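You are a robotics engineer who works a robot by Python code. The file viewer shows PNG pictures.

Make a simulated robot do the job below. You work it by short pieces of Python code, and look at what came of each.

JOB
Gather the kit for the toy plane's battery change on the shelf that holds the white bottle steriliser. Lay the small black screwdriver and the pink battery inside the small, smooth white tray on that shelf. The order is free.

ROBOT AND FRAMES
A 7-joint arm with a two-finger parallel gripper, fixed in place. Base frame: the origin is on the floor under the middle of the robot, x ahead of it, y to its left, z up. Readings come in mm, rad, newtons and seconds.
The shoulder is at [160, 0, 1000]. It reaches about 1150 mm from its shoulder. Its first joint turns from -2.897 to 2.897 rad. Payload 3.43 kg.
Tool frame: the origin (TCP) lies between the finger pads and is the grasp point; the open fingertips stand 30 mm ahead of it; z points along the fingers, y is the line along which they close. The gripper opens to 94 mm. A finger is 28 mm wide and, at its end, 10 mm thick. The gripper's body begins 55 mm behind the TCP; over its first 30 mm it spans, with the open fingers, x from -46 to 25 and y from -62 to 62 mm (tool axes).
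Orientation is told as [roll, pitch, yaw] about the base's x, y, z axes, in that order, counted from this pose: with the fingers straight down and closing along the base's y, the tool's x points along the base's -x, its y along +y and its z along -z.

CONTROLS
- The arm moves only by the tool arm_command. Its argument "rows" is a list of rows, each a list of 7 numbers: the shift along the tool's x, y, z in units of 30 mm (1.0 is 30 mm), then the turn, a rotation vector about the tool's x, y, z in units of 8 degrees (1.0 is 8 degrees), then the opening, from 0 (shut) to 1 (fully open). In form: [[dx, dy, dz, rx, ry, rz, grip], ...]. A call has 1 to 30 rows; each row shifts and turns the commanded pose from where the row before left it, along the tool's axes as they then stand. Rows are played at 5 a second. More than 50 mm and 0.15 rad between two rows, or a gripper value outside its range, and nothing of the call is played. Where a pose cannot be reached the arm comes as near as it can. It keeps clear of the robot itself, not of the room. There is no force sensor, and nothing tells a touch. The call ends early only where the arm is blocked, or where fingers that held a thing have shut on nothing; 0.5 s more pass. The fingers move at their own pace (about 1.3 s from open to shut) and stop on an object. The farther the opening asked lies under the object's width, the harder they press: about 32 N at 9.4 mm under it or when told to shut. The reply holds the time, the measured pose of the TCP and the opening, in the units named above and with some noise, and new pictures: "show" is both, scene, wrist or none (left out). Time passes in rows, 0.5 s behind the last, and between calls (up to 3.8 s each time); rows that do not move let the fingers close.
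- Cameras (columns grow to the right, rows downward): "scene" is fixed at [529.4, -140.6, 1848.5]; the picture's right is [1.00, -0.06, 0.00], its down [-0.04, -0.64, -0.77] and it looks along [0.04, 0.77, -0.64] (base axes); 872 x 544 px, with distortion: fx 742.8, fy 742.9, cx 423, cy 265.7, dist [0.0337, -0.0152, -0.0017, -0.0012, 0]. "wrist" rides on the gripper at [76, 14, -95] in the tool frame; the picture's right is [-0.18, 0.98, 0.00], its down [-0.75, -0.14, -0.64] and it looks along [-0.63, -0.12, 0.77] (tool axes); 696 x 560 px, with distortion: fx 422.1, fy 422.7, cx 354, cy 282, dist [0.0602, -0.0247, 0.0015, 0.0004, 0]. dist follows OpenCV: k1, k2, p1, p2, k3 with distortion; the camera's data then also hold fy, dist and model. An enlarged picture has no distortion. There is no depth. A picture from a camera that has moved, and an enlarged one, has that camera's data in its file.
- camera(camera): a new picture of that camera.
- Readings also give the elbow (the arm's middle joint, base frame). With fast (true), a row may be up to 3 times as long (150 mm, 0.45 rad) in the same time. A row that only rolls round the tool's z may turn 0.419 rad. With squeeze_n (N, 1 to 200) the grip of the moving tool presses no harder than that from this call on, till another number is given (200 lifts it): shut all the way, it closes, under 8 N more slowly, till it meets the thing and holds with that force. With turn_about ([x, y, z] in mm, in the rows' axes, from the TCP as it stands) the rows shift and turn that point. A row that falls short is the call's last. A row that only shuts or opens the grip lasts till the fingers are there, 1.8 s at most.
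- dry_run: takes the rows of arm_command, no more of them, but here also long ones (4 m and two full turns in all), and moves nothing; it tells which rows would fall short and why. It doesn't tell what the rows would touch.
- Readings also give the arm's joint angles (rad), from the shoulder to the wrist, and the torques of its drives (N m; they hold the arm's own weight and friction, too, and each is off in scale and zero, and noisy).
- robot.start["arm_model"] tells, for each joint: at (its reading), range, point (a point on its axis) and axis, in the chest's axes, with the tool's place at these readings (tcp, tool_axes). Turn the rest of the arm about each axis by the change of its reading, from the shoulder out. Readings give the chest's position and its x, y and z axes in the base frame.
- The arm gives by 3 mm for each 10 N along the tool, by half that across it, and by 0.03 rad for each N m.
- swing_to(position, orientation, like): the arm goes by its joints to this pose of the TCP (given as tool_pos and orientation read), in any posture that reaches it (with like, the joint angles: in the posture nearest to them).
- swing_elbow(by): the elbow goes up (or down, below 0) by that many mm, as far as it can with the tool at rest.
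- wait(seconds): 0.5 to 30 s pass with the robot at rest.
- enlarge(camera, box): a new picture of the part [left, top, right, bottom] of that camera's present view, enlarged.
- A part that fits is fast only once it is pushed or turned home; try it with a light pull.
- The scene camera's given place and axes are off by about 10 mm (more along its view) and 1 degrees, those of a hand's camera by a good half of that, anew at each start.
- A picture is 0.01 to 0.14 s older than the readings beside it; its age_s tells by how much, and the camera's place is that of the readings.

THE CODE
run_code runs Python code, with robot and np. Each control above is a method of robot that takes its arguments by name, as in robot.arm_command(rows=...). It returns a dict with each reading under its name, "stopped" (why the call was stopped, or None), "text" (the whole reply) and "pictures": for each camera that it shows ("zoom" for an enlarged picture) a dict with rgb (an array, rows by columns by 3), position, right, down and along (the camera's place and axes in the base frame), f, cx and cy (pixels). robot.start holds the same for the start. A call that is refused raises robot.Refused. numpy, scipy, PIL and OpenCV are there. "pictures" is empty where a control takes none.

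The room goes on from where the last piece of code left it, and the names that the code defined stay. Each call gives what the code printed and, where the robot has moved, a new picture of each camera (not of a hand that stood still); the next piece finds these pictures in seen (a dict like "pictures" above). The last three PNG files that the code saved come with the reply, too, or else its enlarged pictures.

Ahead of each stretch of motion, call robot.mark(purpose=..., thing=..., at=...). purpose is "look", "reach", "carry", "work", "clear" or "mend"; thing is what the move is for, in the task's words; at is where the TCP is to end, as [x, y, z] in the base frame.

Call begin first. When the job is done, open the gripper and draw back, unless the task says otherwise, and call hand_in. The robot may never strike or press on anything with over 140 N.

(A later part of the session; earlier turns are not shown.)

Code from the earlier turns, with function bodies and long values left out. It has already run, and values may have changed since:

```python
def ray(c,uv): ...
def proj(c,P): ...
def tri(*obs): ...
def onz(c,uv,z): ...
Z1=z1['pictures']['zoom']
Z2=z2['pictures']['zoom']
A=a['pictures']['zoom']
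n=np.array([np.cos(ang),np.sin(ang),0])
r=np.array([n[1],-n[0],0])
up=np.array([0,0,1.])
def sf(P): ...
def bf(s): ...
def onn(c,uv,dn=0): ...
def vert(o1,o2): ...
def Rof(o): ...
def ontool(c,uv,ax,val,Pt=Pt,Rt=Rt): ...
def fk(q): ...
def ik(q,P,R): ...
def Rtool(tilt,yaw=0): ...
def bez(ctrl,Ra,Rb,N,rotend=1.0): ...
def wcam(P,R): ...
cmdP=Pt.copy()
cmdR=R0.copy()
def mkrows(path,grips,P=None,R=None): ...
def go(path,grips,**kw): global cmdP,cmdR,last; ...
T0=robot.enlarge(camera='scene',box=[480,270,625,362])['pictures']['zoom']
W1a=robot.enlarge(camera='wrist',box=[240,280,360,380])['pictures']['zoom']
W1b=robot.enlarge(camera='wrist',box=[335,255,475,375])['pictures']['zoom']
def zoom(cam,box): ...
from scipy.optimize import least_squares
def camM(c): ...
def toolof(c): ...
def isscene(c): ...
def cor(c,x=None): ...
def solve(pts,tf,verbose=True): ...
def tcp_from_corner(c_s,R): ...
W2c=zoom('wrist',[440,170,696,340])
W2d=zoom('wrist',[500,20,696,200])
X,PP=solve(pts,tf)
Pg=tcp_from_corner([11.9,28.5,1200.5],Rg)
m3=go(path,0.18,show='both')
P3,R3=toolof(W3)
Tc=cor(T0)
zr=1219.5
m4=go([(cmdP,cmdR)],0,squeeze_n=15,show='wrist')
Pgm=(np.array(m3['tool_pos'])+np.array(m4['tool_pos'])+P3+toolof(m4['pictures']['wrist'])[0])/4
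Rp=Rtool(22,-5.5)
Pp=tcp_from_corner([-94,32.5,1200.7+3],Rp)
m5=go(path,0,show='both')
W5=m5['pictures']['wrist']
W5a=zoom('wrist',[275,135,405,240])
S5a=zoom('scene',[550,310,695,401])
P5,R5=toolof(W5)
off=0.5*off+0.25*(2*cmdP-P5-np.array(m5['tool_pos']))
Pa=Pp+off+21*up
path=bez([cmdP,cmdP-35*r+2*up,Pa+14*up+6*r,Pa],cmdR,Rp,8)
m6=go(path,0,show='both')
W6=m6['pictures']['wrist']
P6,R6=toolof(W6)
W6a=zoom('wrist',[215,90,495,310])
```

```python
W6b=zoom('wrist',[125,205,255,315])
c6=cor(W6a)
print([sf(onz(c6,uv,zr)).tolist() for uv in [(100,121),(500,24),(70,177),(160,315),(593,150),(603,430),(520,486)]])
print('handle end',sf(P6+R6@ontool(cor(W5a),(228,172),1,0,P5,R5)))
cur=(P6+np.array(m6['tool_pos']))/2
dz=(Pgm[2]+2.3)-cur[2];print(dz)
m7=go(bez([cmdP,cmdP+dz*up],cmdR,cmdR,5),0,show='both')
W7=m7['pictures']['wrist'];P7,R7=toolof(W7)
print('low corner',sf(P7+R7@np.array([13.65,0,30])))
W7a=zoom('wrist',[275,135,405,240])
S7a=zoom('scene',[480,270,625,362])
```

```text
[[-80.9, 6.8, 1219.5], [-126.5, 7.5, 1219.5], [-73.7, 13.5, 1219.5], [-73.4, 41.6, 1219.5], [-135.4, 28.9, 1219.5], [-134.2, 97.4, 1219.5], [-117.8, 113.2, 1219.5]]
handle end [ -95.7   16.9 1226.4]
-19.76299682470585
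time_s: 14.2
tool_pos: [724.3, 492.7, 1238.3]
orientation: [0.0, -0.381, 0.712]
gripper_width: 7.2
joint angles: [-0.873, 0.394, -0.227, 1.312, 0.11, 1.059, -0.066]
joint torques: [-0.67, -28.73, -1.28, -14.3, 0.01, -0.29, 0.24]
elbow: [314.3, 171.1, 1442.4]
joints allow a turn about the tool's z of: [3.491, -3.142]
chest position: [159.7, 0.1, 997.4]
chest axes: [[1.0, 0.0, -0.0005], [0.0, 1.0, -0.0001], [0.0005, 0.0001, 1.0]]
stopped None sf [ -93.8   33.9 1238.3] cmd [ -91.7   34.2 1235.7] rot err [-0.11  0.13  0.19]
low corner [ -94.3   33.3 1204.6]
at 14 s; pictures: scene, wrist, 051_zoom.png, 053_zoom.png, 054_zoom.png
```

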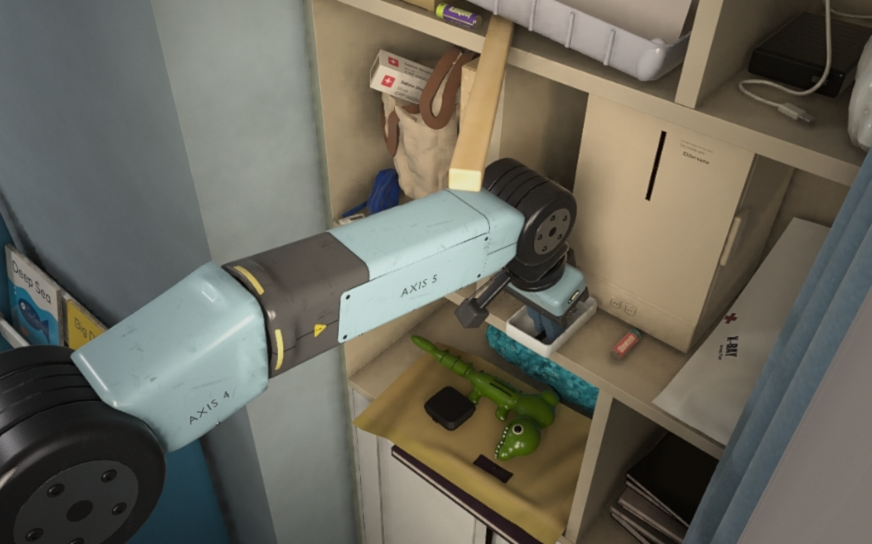

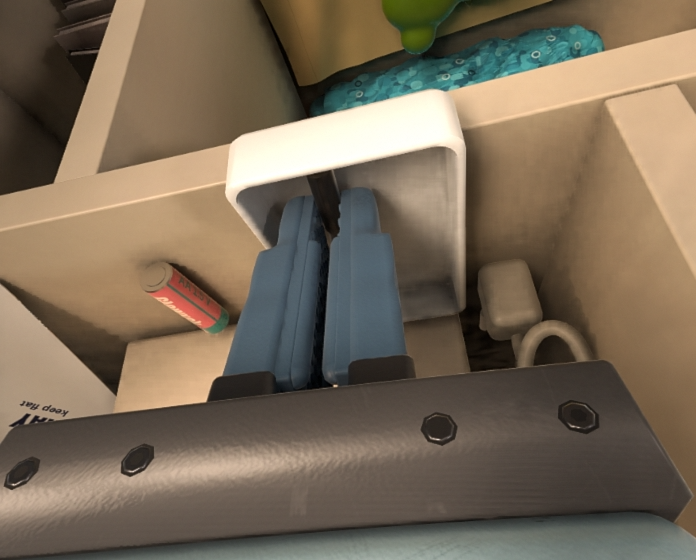

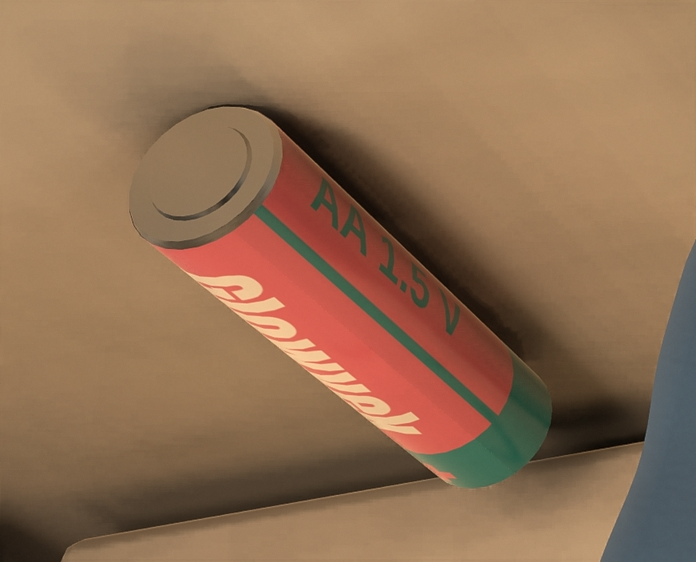

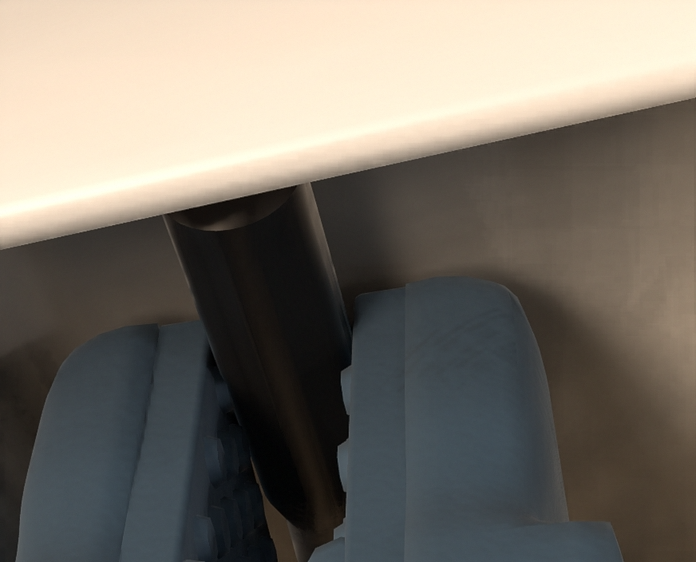

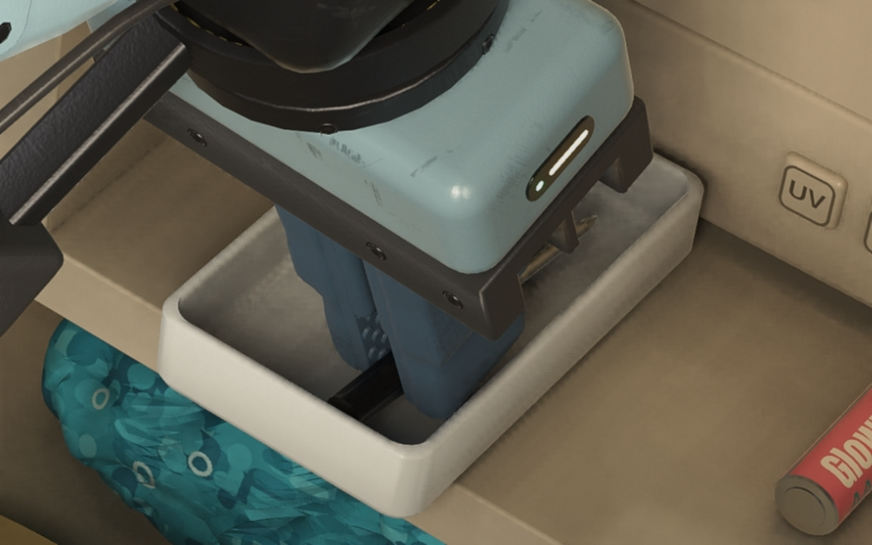

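```python
pd=cmdP-1.4*up
m8=go([(pd,cmdR),(pd,cmdR),(pd,cmdR)],[0,0,0.145],show='both')
W8a=zoom('wrist',[275,135,405,240])
S8a=zoom('scene',[480,270,625,362])
c=cor(W6b)
bn=tri((cor(W5a),(545,279)),(cor(W1a),(505,287)),(cor(Z2),(354,247)),(c,(205,176)))
bfar=tri((cor(W1a),(644,347)),(cor(Z2),(467,128)),(c,(494,432)))
print(sf(bn[0]),bn[1],sf(bfar[0]),bfar[1])
```

```text
time_s: 15.0
tool_pos: [722.8, 493.4, 1236.8]
orientation: [-0.002, -0.383, 0.713]
gripper_width: 13.0
joint angles: [-0.874, 0.394, -0.225, 1.318, 0.11, 1.056, -0.066]
joint torques: [-0.73, -26.69, -1.1, -12.23, 0.0, -0.15, 0.17]
elbow: [314.3, 171.1, 1442.4]
joints allow a turn about the tool's z of: [3.491, -3.142]
chest position: [159.7, -0.0, 997.5]
chest axes: [[1.0, 0.0, -0.0005], [0.0, 1.0, 0.0], [0.0005, 0.0, 1.0]]
stopped None sf [ -95.4   33.4 1236.8] cmd [ -91.7   34.2 1234.3] rot err [-0.12 -0.03  0.21]
[ -12.6   58.  1206.6] [1.1, 0.5, 0.1, 1.0] [ -12.1  106.3 1206.4] [0.4, 0.1, 0.4]
at 15 s; pictures: scene, wrist, 057_zoom.png, 058_zoom.png
```

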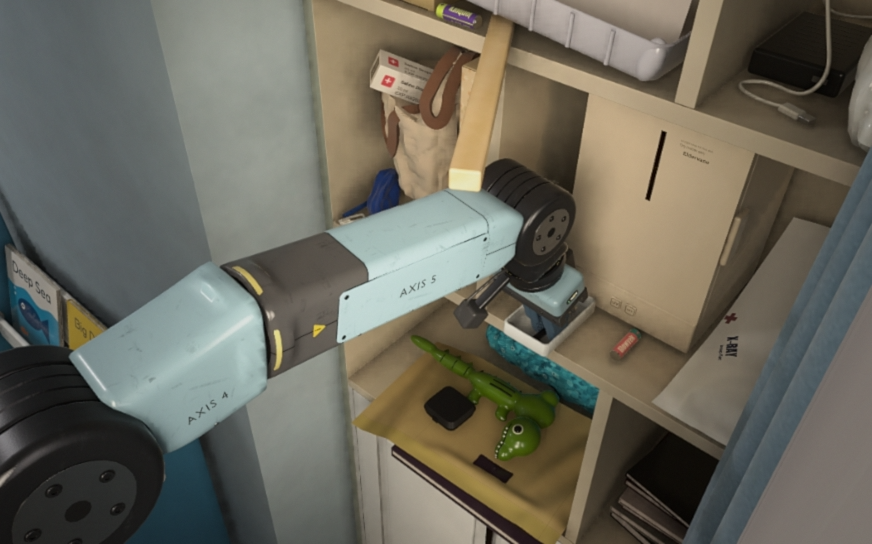

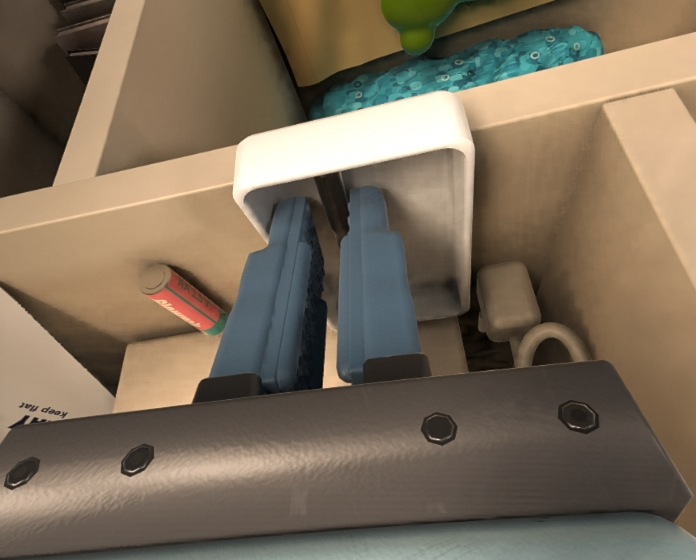

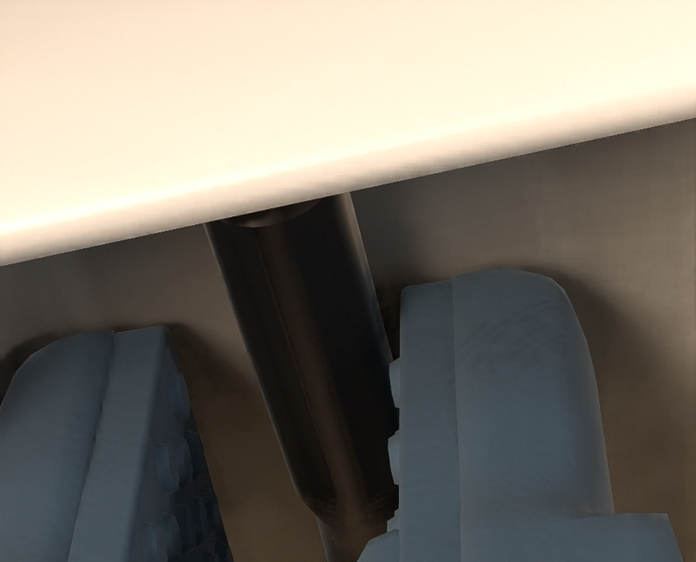

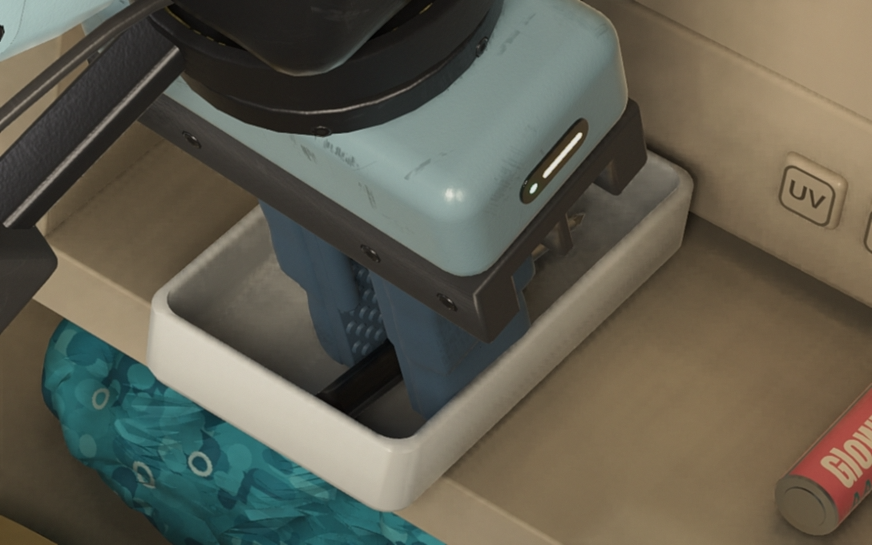

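```python
off=np.array([1.9,-1.4,-2.1])
Rb=Rtool(22,-0.7)
Pb=tcp_from_corner([-12.4,76,1202.2],Rb)
top=cmdP+27*up
robot.mark(purpose='clear',thing='small black screwdriver',at=(top-off).tolist())
m9=go([(cmdP+k*up,cmdR) for k in (5,15,27)],0.145)
robot.mark(purpose='reach',thing='pink battery',at=Pb.tolist())
Pb_pre=Pb+off+20*up-5*n
path=bez([cmdP,cmdP+10*up+10*r,Pb_pre+20*up-8*n-5*r,Pb_pre],cmdR,Rb,8)
print([sf(p-off+R_@np.array([13.65,0,30])).tolist() for p,R_ in path])
m10=go(path,[0.145,0.2,0.27,0.27,0.27,0.27,0.27,0.27],show='both')
W10=m10['pictures']['wrist'];P10,R10=toolof(W10)
print('low corner',sf(P10+R10@np.array([13.65,0,30])))
W10a=zoom('wrist',[255,110,425,250])
S10a=zoom('scene',[480,270,625,362])
W10b=zoom('wrist',[460,0,696,300])
```

```text
time_s: 16.1
tool_pos: [723.5, 492.4, 1263.0]
orientation: [-0.003, -0.382, 0.713]
gripper_width: 13.4
joint angles: [-0.869, 0.391, -0.223, 1.262, 0.106, 1.114, -0.061]
joint torques: [-0.76, -28.3, -1.25, -14.27, 0.14, -0.41, 0.23]
elbow: [315.5, 171.2, 1442.0]
joints allow a turn about the tool's z of: [3.316, -3.142]
chest position: [159.8, 0.1, 997.4]
chest axes: [[1.0, 0.0, -0.0006], [0.0, 1.0, -0.0001], [0.0006, 0.0001, 1.0]]
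stopped None sf [ -94.2   33.1 1263. ] cmd [ -91.7   34.2 1261.3] rot err [-0.19 -0.02  0.19]
[[-88.3, 33.7, 1233.7], [-77.9, 37.4, 1236.2], [-64.7, 42.8, 1237.5], [-50.4, 49.2, 1237.5], [-36.3, 56.1, 1236.0], [-24.0, 62.6, 1232.6], [-15.6, 68.0, 1227.5], [-12.4, 71.0, 1222.2]]
time_s: 18.1
tool_pos: [811.0, 463.5, 1256.7]
orientation: [0.003, -0.384, 0.789]
gripper_width: 25.3
joint angles: [-0.705, 0.51, -0.182, 1.089, 0.188, 1.178, -0.267]
joint torques: [-0.33, -31.07, -0.9, -14.48, 0.18, -0.3, 0.2]
elbow: [378.2, 175.1, 1412.8]
joints allow a turn about the tool's z of: [3.491, -2.967]
chest position: [159.8, -0.0, 997.4]
chest axes: [[1.0, 0.0, -0.0006], [0.0, 1.0, 0.0], [0.0006, 0.0, 1.0]]
stopped None sf [ -11.1   73.  1256.7] cmd [ -10.    72.7 1253. ] rot err [ 0.11  0.11 -0.13]
low corner [ -11.2   71.  1221.9]
at 18 s; pictures: scene, wrist, 062_zoom.png, 063_zoom.png, 064_zoom.png
```

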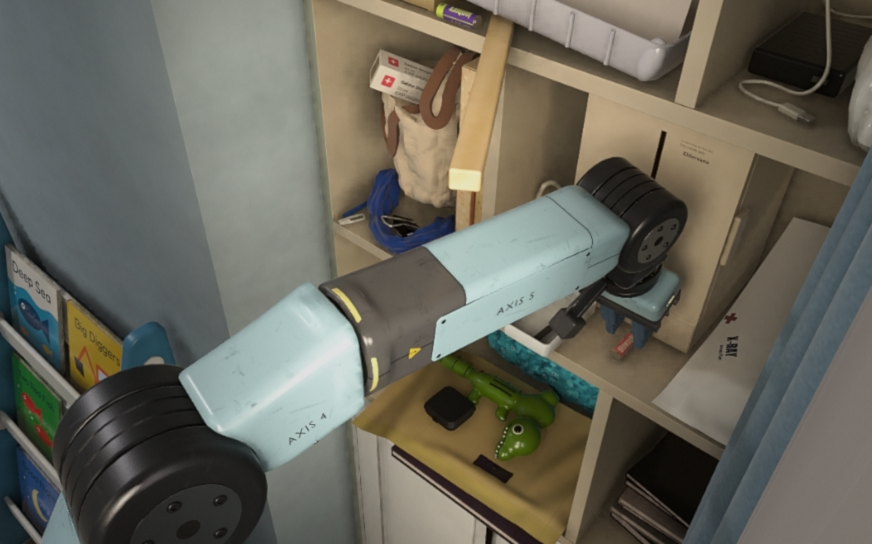

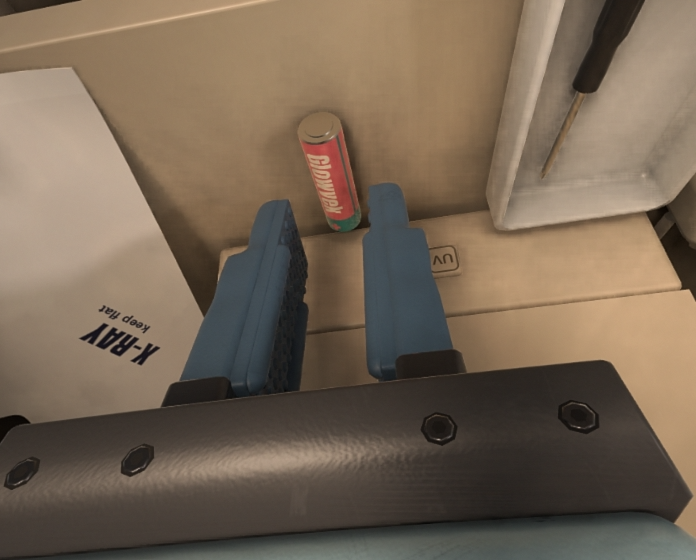

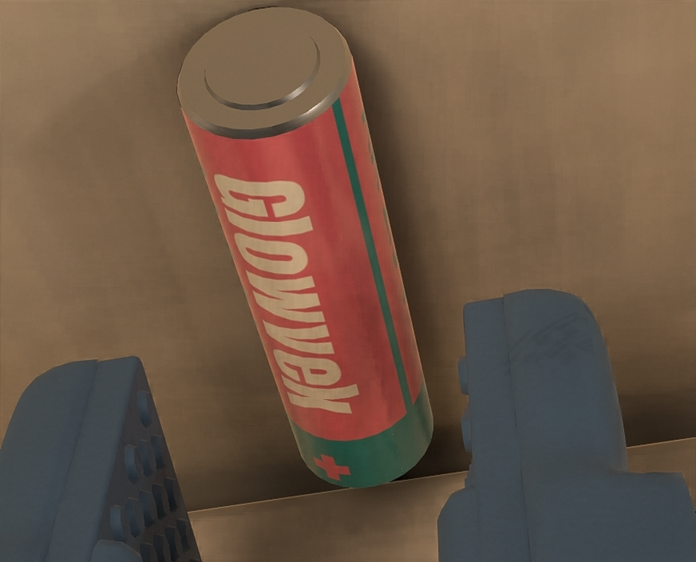

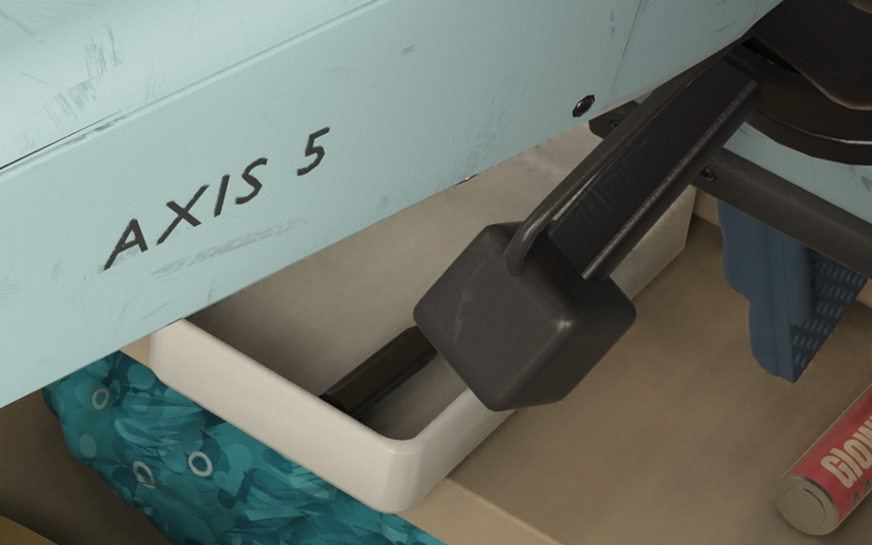

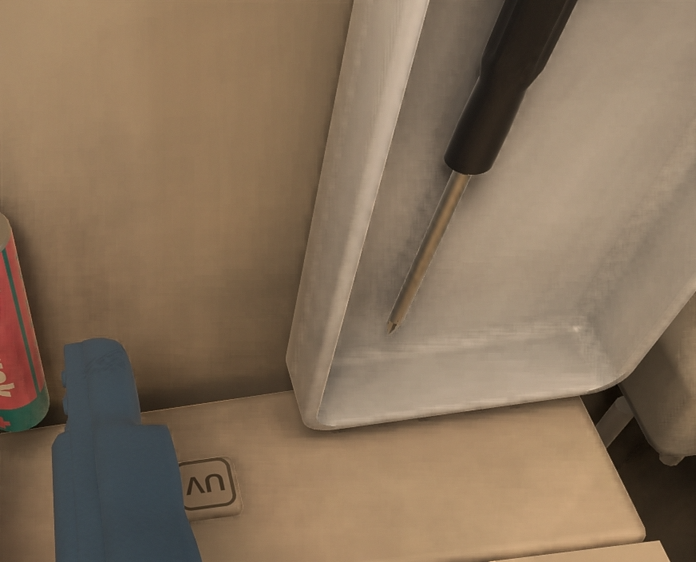

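```python
c=cor(W10a);b0=onz(c,(266,73),1206.6);b1=onz(c,(364,436),1206.6);print('battery',sf(b0),sf(b1))
c=cor(W10b)
print('sd',[sf(onz(c,uv,1207.6)).tolist() for uv in [(540,0),(466,162),(391,333)]])
print('tray',[sf(onz(c,uv,zr)).tolist() for uv in [(428,0),(325,385),(360,421),(570,394),(640,360),(694,293)]])
print('finger in scene',proj(cor(S10a),P10+R10@np.array([13.75,25.3/2+.7,30])))
Pb=tcp_from_corner([(sf(b0)[0]+sf(b1)[0])/2,76,1202.3],Rb)
off=cmdP-(0.7*P10+0.3*np.array(m10['tool_pos']));print(off)
robot.mark(purpose='reach',thing='pink battery',at=Pb.tolist())
m11=go(bez([cmdP,Pb+off+8*up,Pb+off],cmdR,Rb,4),0.27,show='both')
W11=m11['pictures']['wrist'];P11,R11=toolof(W11)
print('low corner',sf(P11+R11@np.array([13.65,0,30])))
W11a=zoom('wrist',[255,110,425,250])
S11a=zoom('scene',[550,290,695,381])
```

```text
battery [ -11.9   58.4 1206.6] [ -10.6  106.2 1206.6]
sd [[-94.0, 36.9, 1207.6], [-91.6, 61.2, 1207.6], [-88.4, 100.6, 1207.6]]
tray [[-73.7, 26.1, 1219.5], [-72.2, 98.0, 1219.5], [-81.4, 112.6, 1219.5], [-123.4, 114.5, 1219.5], [-133.0, 106.2, 1219.5], [-133.6, 88.2, 1219.5]]
finger in scene [[797.86185978 386.66212807]]
[ 0.8917523  -0.63468072 -2.36071241]
time_s: 19.2
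tool_pos: [813.4, 466.6, 1234.1]
orientation: [0.003, -0.384, 0.789]
gripper_width: 25.3
joint angles: [-0.705, 0.52, -0.178, 1.122, 0.188, 1.134, -0.269]
joint torques: [-0.88, -33.15, -0.9, -14.31, 0.12, -0.36, 0.21]
elbow: [379.0, 179.8, 1412.1]
joints allow a turn about the tool's z of: [3.491, -2.967]
chest position: [159.9, 0.1, 997.4]
chest axes: [[1.0, 0.0, -0.0007], [0.0, 1.0, 0.0], [0.0007, 0.0, 1.0]]
stopped None sf [ -11.5   76.9 1234.1] cmd [ -10.2   77.6 1232.9] rot err [ 0.11  0.11 -0.13]
low corner [ -12.2   76.3 1200. ]
at 19 s; pictures: scene, wrist, 067_zoom.png, 068_zoom.png
```

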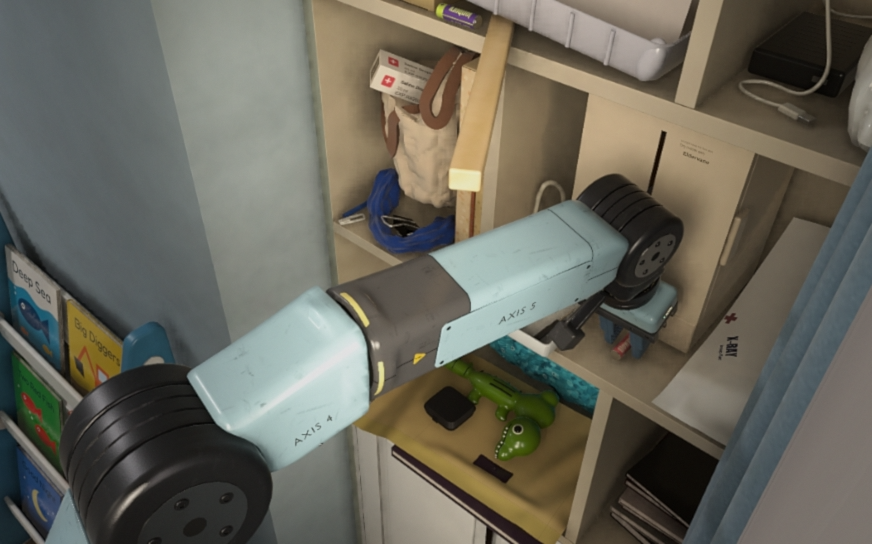

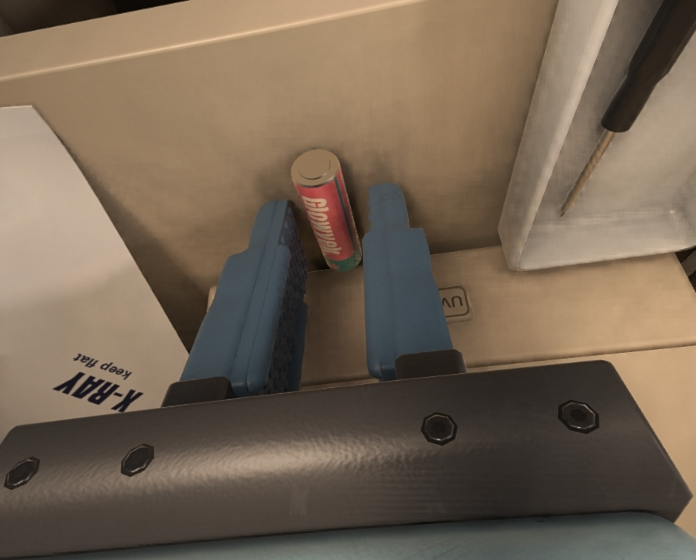

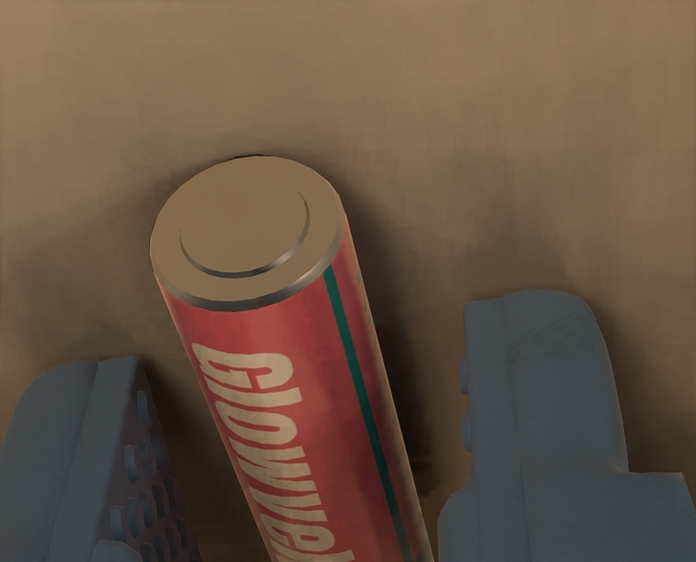

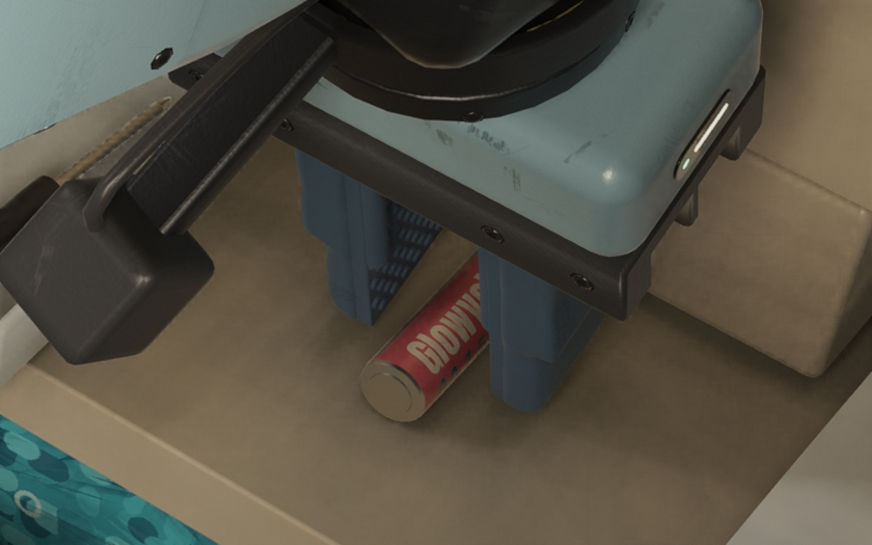

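```python
def locate(W,wobs,sobs=()):
    P,R=toolof(W)
    def res(d):
        o=[]
        for c,uv,Q in wobs:
            c2=cor(c);o_,d_=ray(c2,uv);o.append(np.cross(Q-(o_+d),d_)/0.3)
        for c,uv,t in sobs:
            o_,d_=ray(cor(c),uv);o.append(np.cross(P+d+R@np.array(t)-o_,d_)/0.4)
        o.append(d/1.5);return np.concatenate(o)
    d=least_squares(res,np.zeros(3)).x;return P+d,R
BN=bf([-12.6,58,1206.6])
Pv,Rv=locate(W11,[(W11a,(249,232),BN),(W11,(32,107),PP['paper'])],[(S11a,(371,327),[13.75,13.35,30])])
print('corner by vision',sf(Pv+Rv@np.array([13.65,0,30])))
Pv10,Rv10=locate(W10,[(W10a,(266,73),BN),(W10,(72,68),PP['paper']),(W10b,(205,487),PP['UV']),(W10b,(660,541),PP['door'])],[(S10a,(794,382),[13.75,13.35,30])])
print('corner by vision 10',sf(Pv10+Rv10@np.array([13.65,0,30])))
c=cor(W10b);c['position']=c['position']+Pv10-P10
print('sd',[sf(onz(c,uv,1207.6)).tolist() for uv in [(540,0),(466,162),(391,333)]], sf(tri((c,(391,333)),(cor(S11a),(170,99)))[0]))
print('tray',[sf(onz(c,uv,zr)).tolist() for uv in [(428,0),(325,385),(360,421),(570,394),(640,360),(694,293)]])
print('tray scene',[sf(onz(cor(S8a),uv,zr)).tolist() for uv in [(190,277),(260,215),(440,411),(665,194)]])
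m12=go([(cmdP,cmdR)],0,squeeze_n=15,show='both')
W12a=zoom('wrist',[255,110,425,250])
```

```text
corner by vision [ -12.8   75.6 1200.8]
corner by vision 10 [ -12.    70.6 1222.3]
sd [[-95.1, 36.7, 1207.6], [-92.7, 61.1, 1207.6], [-89.4, 100.6, 1207.6]] [ -89.    99.9 1208.3]
tray [[-74.7, 25.9, 1219.5], [-73.2, 98.1, 1219.5], [-82.4, 112.8, 1219.5], [-124.6, 114.7, 1219.5], [-134.2, 106.4, 1219.5], [-134.9, 88.3, 1219.5]]
tray scene [[-135.3, 19.7, 1219.5], [-135.2, 44.4, 1219.5], [-75.6, 21.1, 1219.5], [-74.9, 105.1, 1219.5]]
time_s: 20.6
tool_pos: [814.8, 467.7, 1233.3]
orientation: [0.003, -0.382, 0.789]
gripper_width: 12.6
joint angles: [-0.703, 0.524, -0.176, 1.114, 0.19, 1.141, -0.269]
joint torques: [-0.28, -32.28, -0.64, -14.77, 0.28, -0.28, 0.21]
elbow: [383.2, 177.9, 1412.5]
joints allow a turn about the tool's z of: [3.491, -2.967]
chest position: [159.9, 0.1, 997.4]
chest axes: [[1.0, 0.0, -0.0007], [0.0, 1.0, -0.0001], [0.0007, 0.0001, 1.0]]
stopped None sf [ -11.3   78.6 1233.3] cmd [ -10.2   77.6 1232.9] rot err [ 0.03  0.19 -0.13]
at 21 s; pictures: scene, wrist, 071_zoom.png
```

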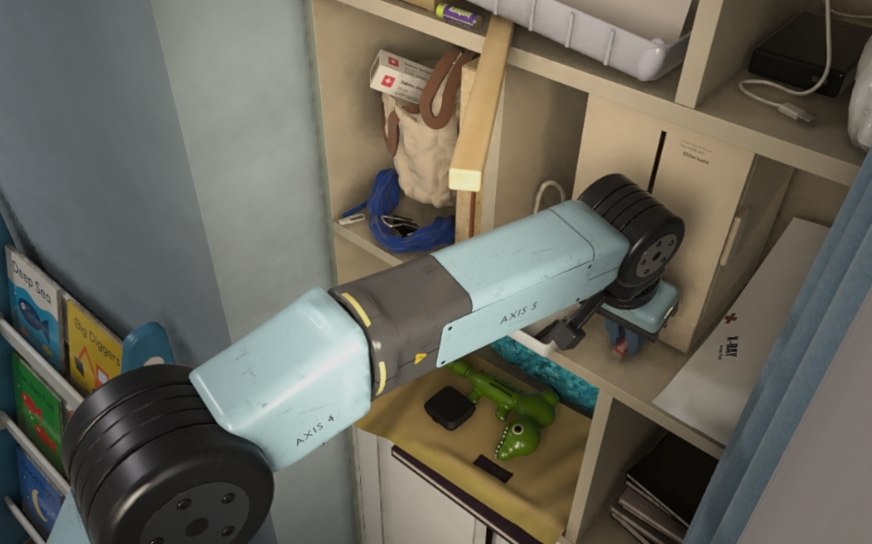

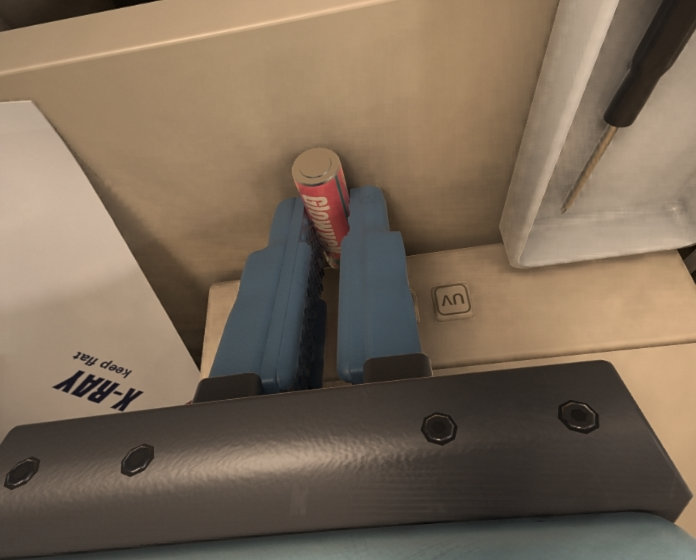

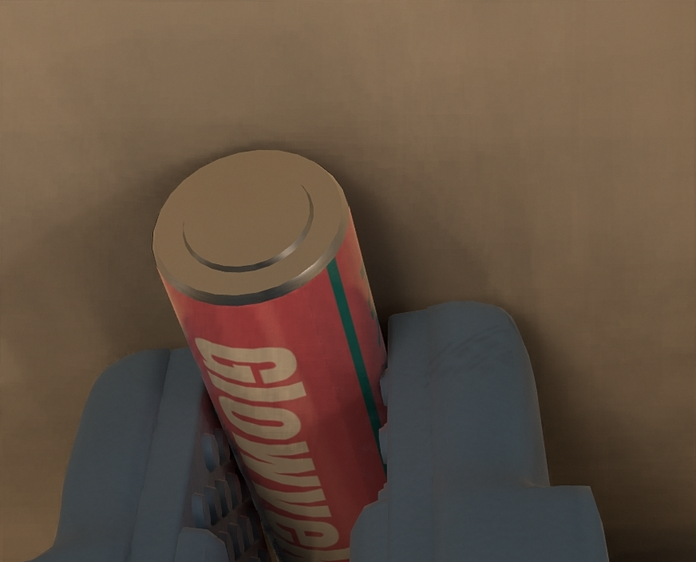

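```python
t=tri((cor(Z1),(258,42)),(cor(W6),(541,287)),(cor(W7),(551,327)));print('loop bottom',sf(t[0]),t[1])
t=tri((cor(Z1),(287,78)),(cor(W6),(500,262)));print('plug',sf(t[0]),t[1])
for nn in (95,110,125): print([sf(onn(cor(A),uv,nn)).tolist() for uv in [(385,277),(357,335),(403,310)]])
```

```text
loop bottom [-165.4  108.7 1233.6] [1.9, 1.4, 1.0]
plug [-155.2  120.6 1211.2] [0.4, 0.4]
[[-146.9, 95.0, 1370.9], [-164.9, 95.0, 1308.4], [-128.0, 95.0, 1349.6]]
[[-155.3, 110.0, 1359.8], [-173.7, 110.0, 1295.7], [-136.0, 110.0, 1337.9]]
[[-163.7, 125.0, 1348.6], [-182.5, 125.0, 1283.0], [-143.9, 125.0, 1326.2]]
at 21 s; pictures: none, as the robot has not moved
```

```python
off=np.array([1.6,-1.0,-1.5])
Pq=tcp_from_corner([-113.7,72,1205.8],Rb)
robot.mark(purpose='carry',thing='pink battery',at=Pq.tolist())
Pa=Pq+off+20*up
path=bez([cmdP,cmdP+32*up-3*n,cmdP+42*up-6*n-10*r,Pa+16*up+12*r,Pa],cmdR,Rb,12)
print([sf(p-off+R_@np.array([13.65,0,30])).tolist() for p,R_ in path])
m13=go(path,0,show='both')
W13=m13['pictures']['wrist'];P13,R13=toolof(W13)
print('low corner',sf(P13+R13@np.array([13.65,0,30])))
W13a=zoom('wrist',[190,50,470,280])
S13a=zoom('scene',[480,270,625,362])
```

```text
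[[-12.1, 75.3, 1206.7], [-13.2, 74.4, 1214.7], [-17.4, 73.3, 1224.2], [-26.7, 72.3, 1231.7], [-39.3, 71.7, 1235.9], [-53.0, 71.5, 1237.7], [-66.9, 71.4, 1237.9], [-80.1, 71.5, 1237.0], [-92.2, 71.7, 1235.2], [-102.2, 71.8, 1232.5], [-109.7, 72.0, 1229.2], [-113.7, 72.0, 1225.8]]
time_s: 23.5
tool_pos: [736.8, 534.7, 1259.2]
orientation: [0.005, -0.382, 0.789]
gripper_width: 12.6
joint angles: [-0.864, 0.483, -0.204, 1.127, 0.143, 1.161, -0.12]
joint torques: [1.97, -31.0, 0.1, -14.1, -0.33, -0.3, 0.33]
elbow: [341.7, 201.2, 1422.0]
joints allow a turn about the tool's z of: [3.491, -3.142]
chest position: [159.7, 0.2, 997.5]
chest axes: [[1.0, 0.0, -0.0005], [0.0, 1.0, -0.0002], [0.0005, 0.0002, 1.0]]
stopped None sf [-114.    72.8 1259.2] cmd [-111.8   73.8 1257.2] rot err [ 0.11  0.27 -0.09]
low corner [-114.5   72.9 1225. ]
at 23 s; pictures: scene, wrist, 074_zoom.png, 075_zoom.png
```

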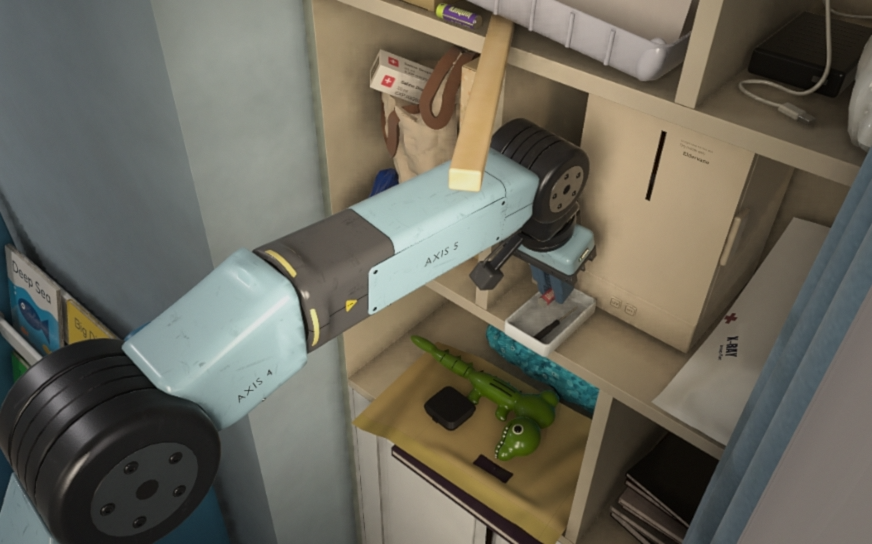

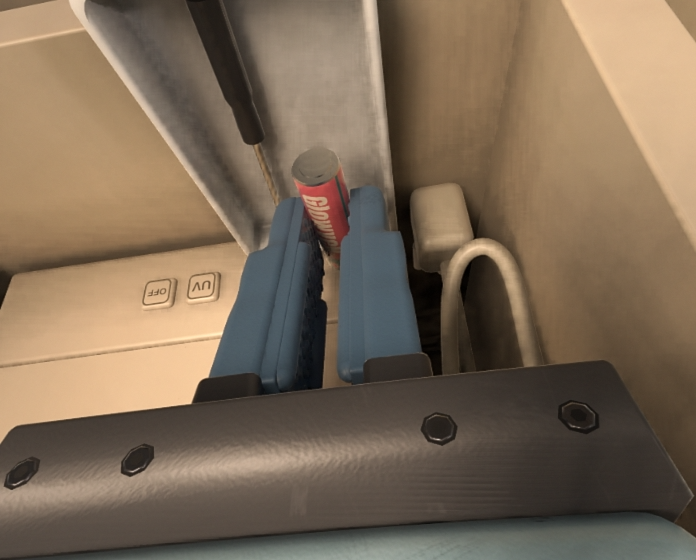

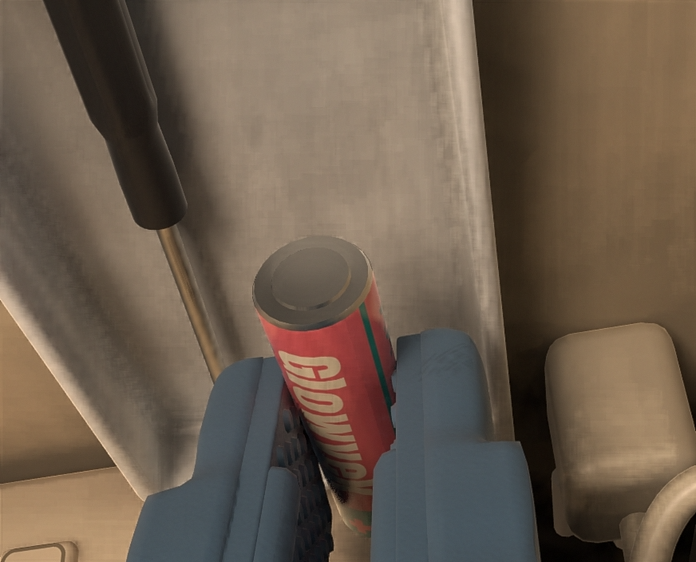

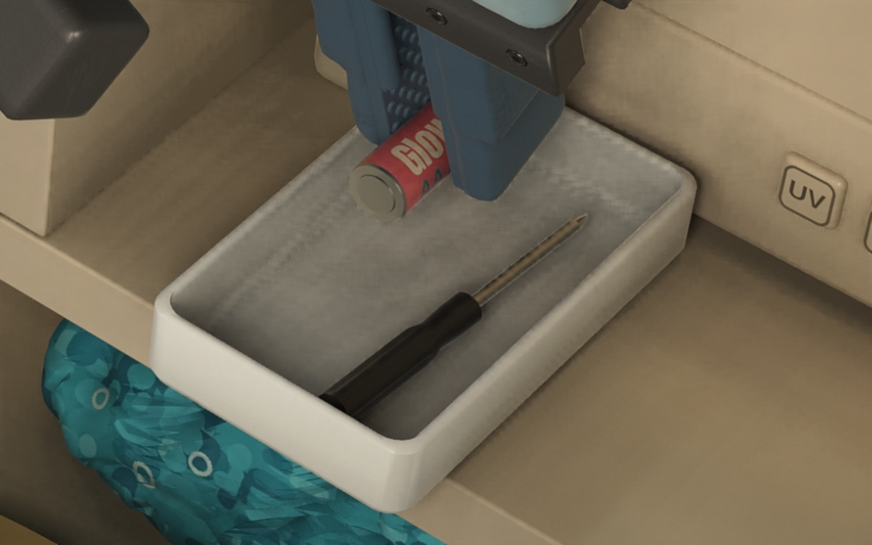

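```python
w=robot.wait(seconds=0.5);print(w['text'])
W13=robot.camera(camera='wrist')['pictures']['wrist'];P13,R13=toolof(W13)
W13a=zoom('wrist',[130,90,420,325])
S13a=zoom('scene',[480,270,625,362])
S13b=zoom('scene',[440,90,660,310])
```

```text
time_s: 24.0
tool_pos: [736.6, 534.9, 1257.5]
orientation: [0.003, -0.382, 0.789]
gripper_width: 12.6
joint angles: [-0.864, 0.483, -0.206, 1.127, 0.143, 1.161, -0.12]
joint torques: [-0.38, -30.9, -0.92, -14.3, -0.02, -0.27, 0.17]
elbow: [341.7, 201.2, 1422.0]
chest position: [159.8, 0.1, 997.4]
chest axes: [[1.0, 0.0, -0.0006], [0.0, 1.0, -0.0001], [0.0006, 0.0001, 1.0]]
at 24 s; pictures: scene, wrist, 079_zoom.png, 080_zoom.png, 081_zoom.png
```

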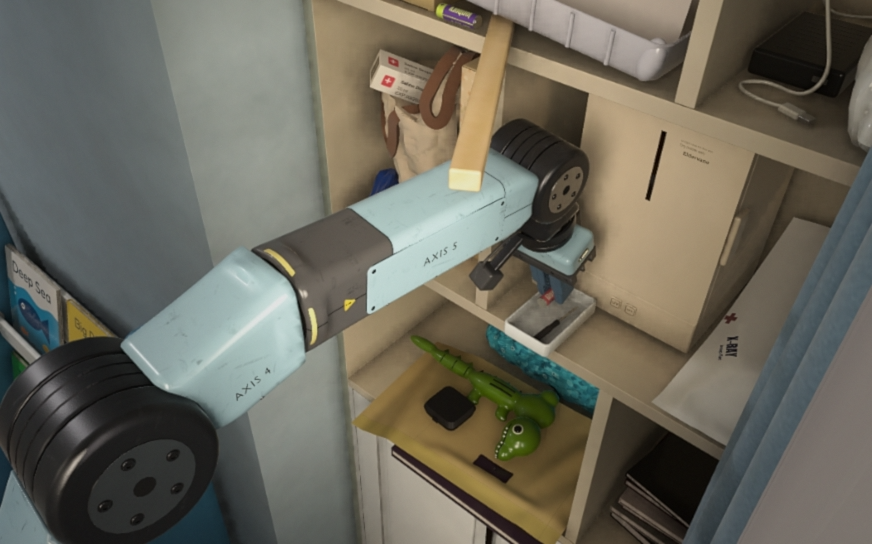

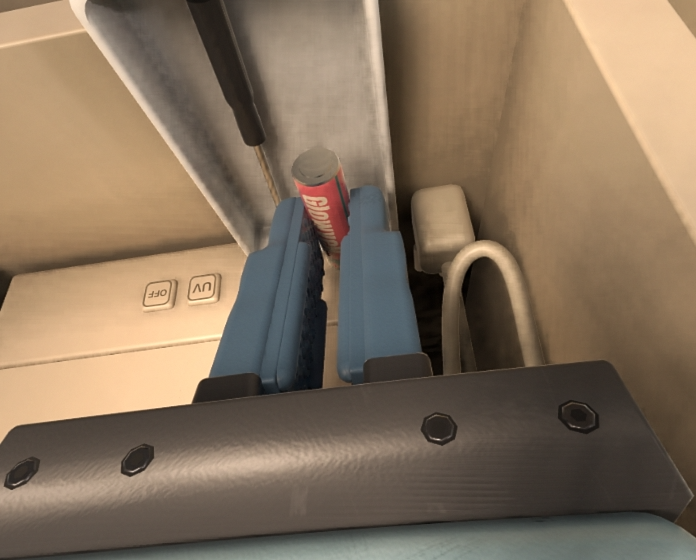

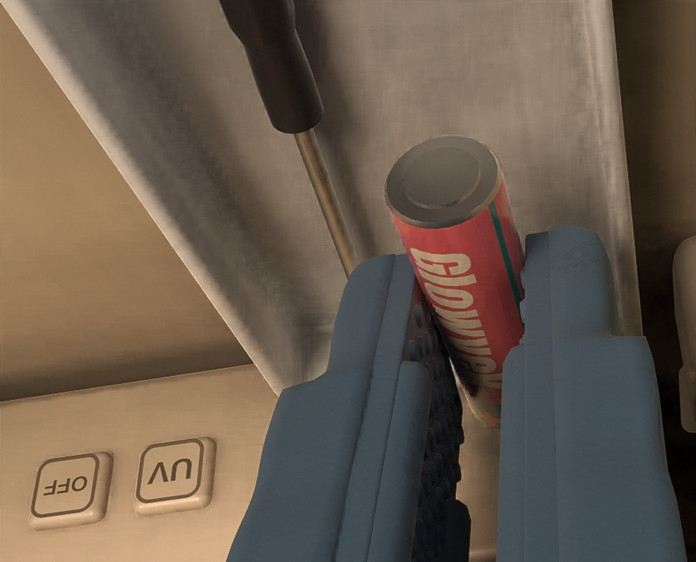

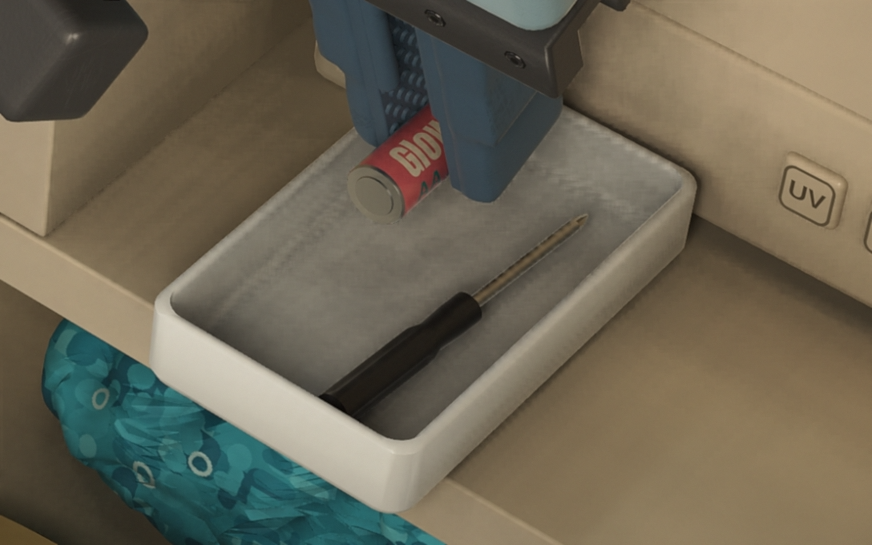

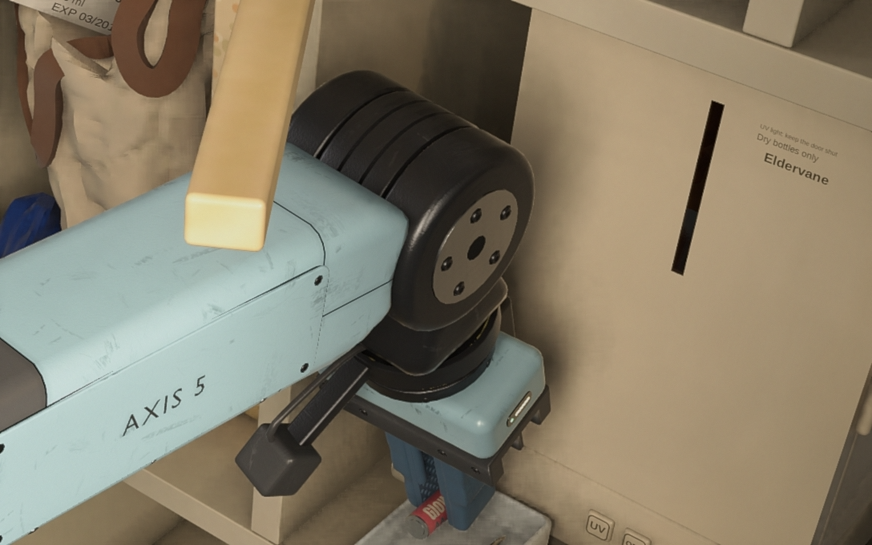

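```python
Pv,Rv=locate(W13,[(W13a,(171,472),PP['UV']),(W13a,(66,486),PP['OFF'])],[(S13a,(451,186),[13.75,-7,30])])
print('corner by vision',sf(Pv+Rv@np.array([13.65,0,30])))
c=cor(W13a);c['position']=c['position']+Pv-P13
t=tri((c,(445,182)),(cor(S13a),(376,194)));print('bat near',sf(t[0]),t[1])
print('left outer',sf(onz(c,(613,0),zr)),sf(onz(c,(640,320),zr)),'shaft',sf(onz(c,(335,225),1207.8)))
tgt=tcp_from_corner([-114,72,1205.0],Rb);dlt=tgt-Pv;print(dlt)
assert np.linalg.norm(dlt[:2])<3 and -22<dlt[2]<-17
m14=go(bez([cmdP,cmdP+dlt*[1,1,.4],cmdP+dlt],cmdR,cmdR,5)+[(cmdP+dlt,cmdR)],0,show='both')
W14=m14['pictures']['wrist']
W14a=zoom('wrist',[110,120,420,370])
S14a=zoom('scene',[480,270,625,362])
```

```text
corner by vision [-114.3   72.6 1225.1]
bat near [-114.7   54.7 1230.8] [0.1, 0.1]
left outer [-137.    43.5 1219.5] [-135.3  104.1 1219.5] shaft [ -90.8   82.8 1207.8]
[ -0.29721901  -0.5115851  -20.10599592]
time_s: 25.2
tool_pos: [736.2, 533.4, 1239.6]
orientation: [0.003, -0.382, 0.789]
gripper_width: 12.6
joint angles: [-0.866, 0.48, -0.201, 1.176, 0.141, 1.115, -0.124]
joint torques: [-0.82, -31.26, -0.96, -14.3, 0.01, -0.43, 0.25]
elbow: [341.1, 196.7, 1422.0]
joints allow a turn about the tool's z of: [3.491, -3.142]
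chest position: [159.8, 0.1, 997.4]
chest axes: [[1.0, 0.0, -0.0005], [0.0, 1.0, 0.0], [0.0005, 0.0, 1.0]]
stopped None sf [-113.5   71.5 1239.6] cmd [-111.7   73.2 1237.1] rot err [ 0.03  0.19 -0.13]
at 25 s; pictures: scene, wrist, 084_zoom.png, 085_zoom.png
```

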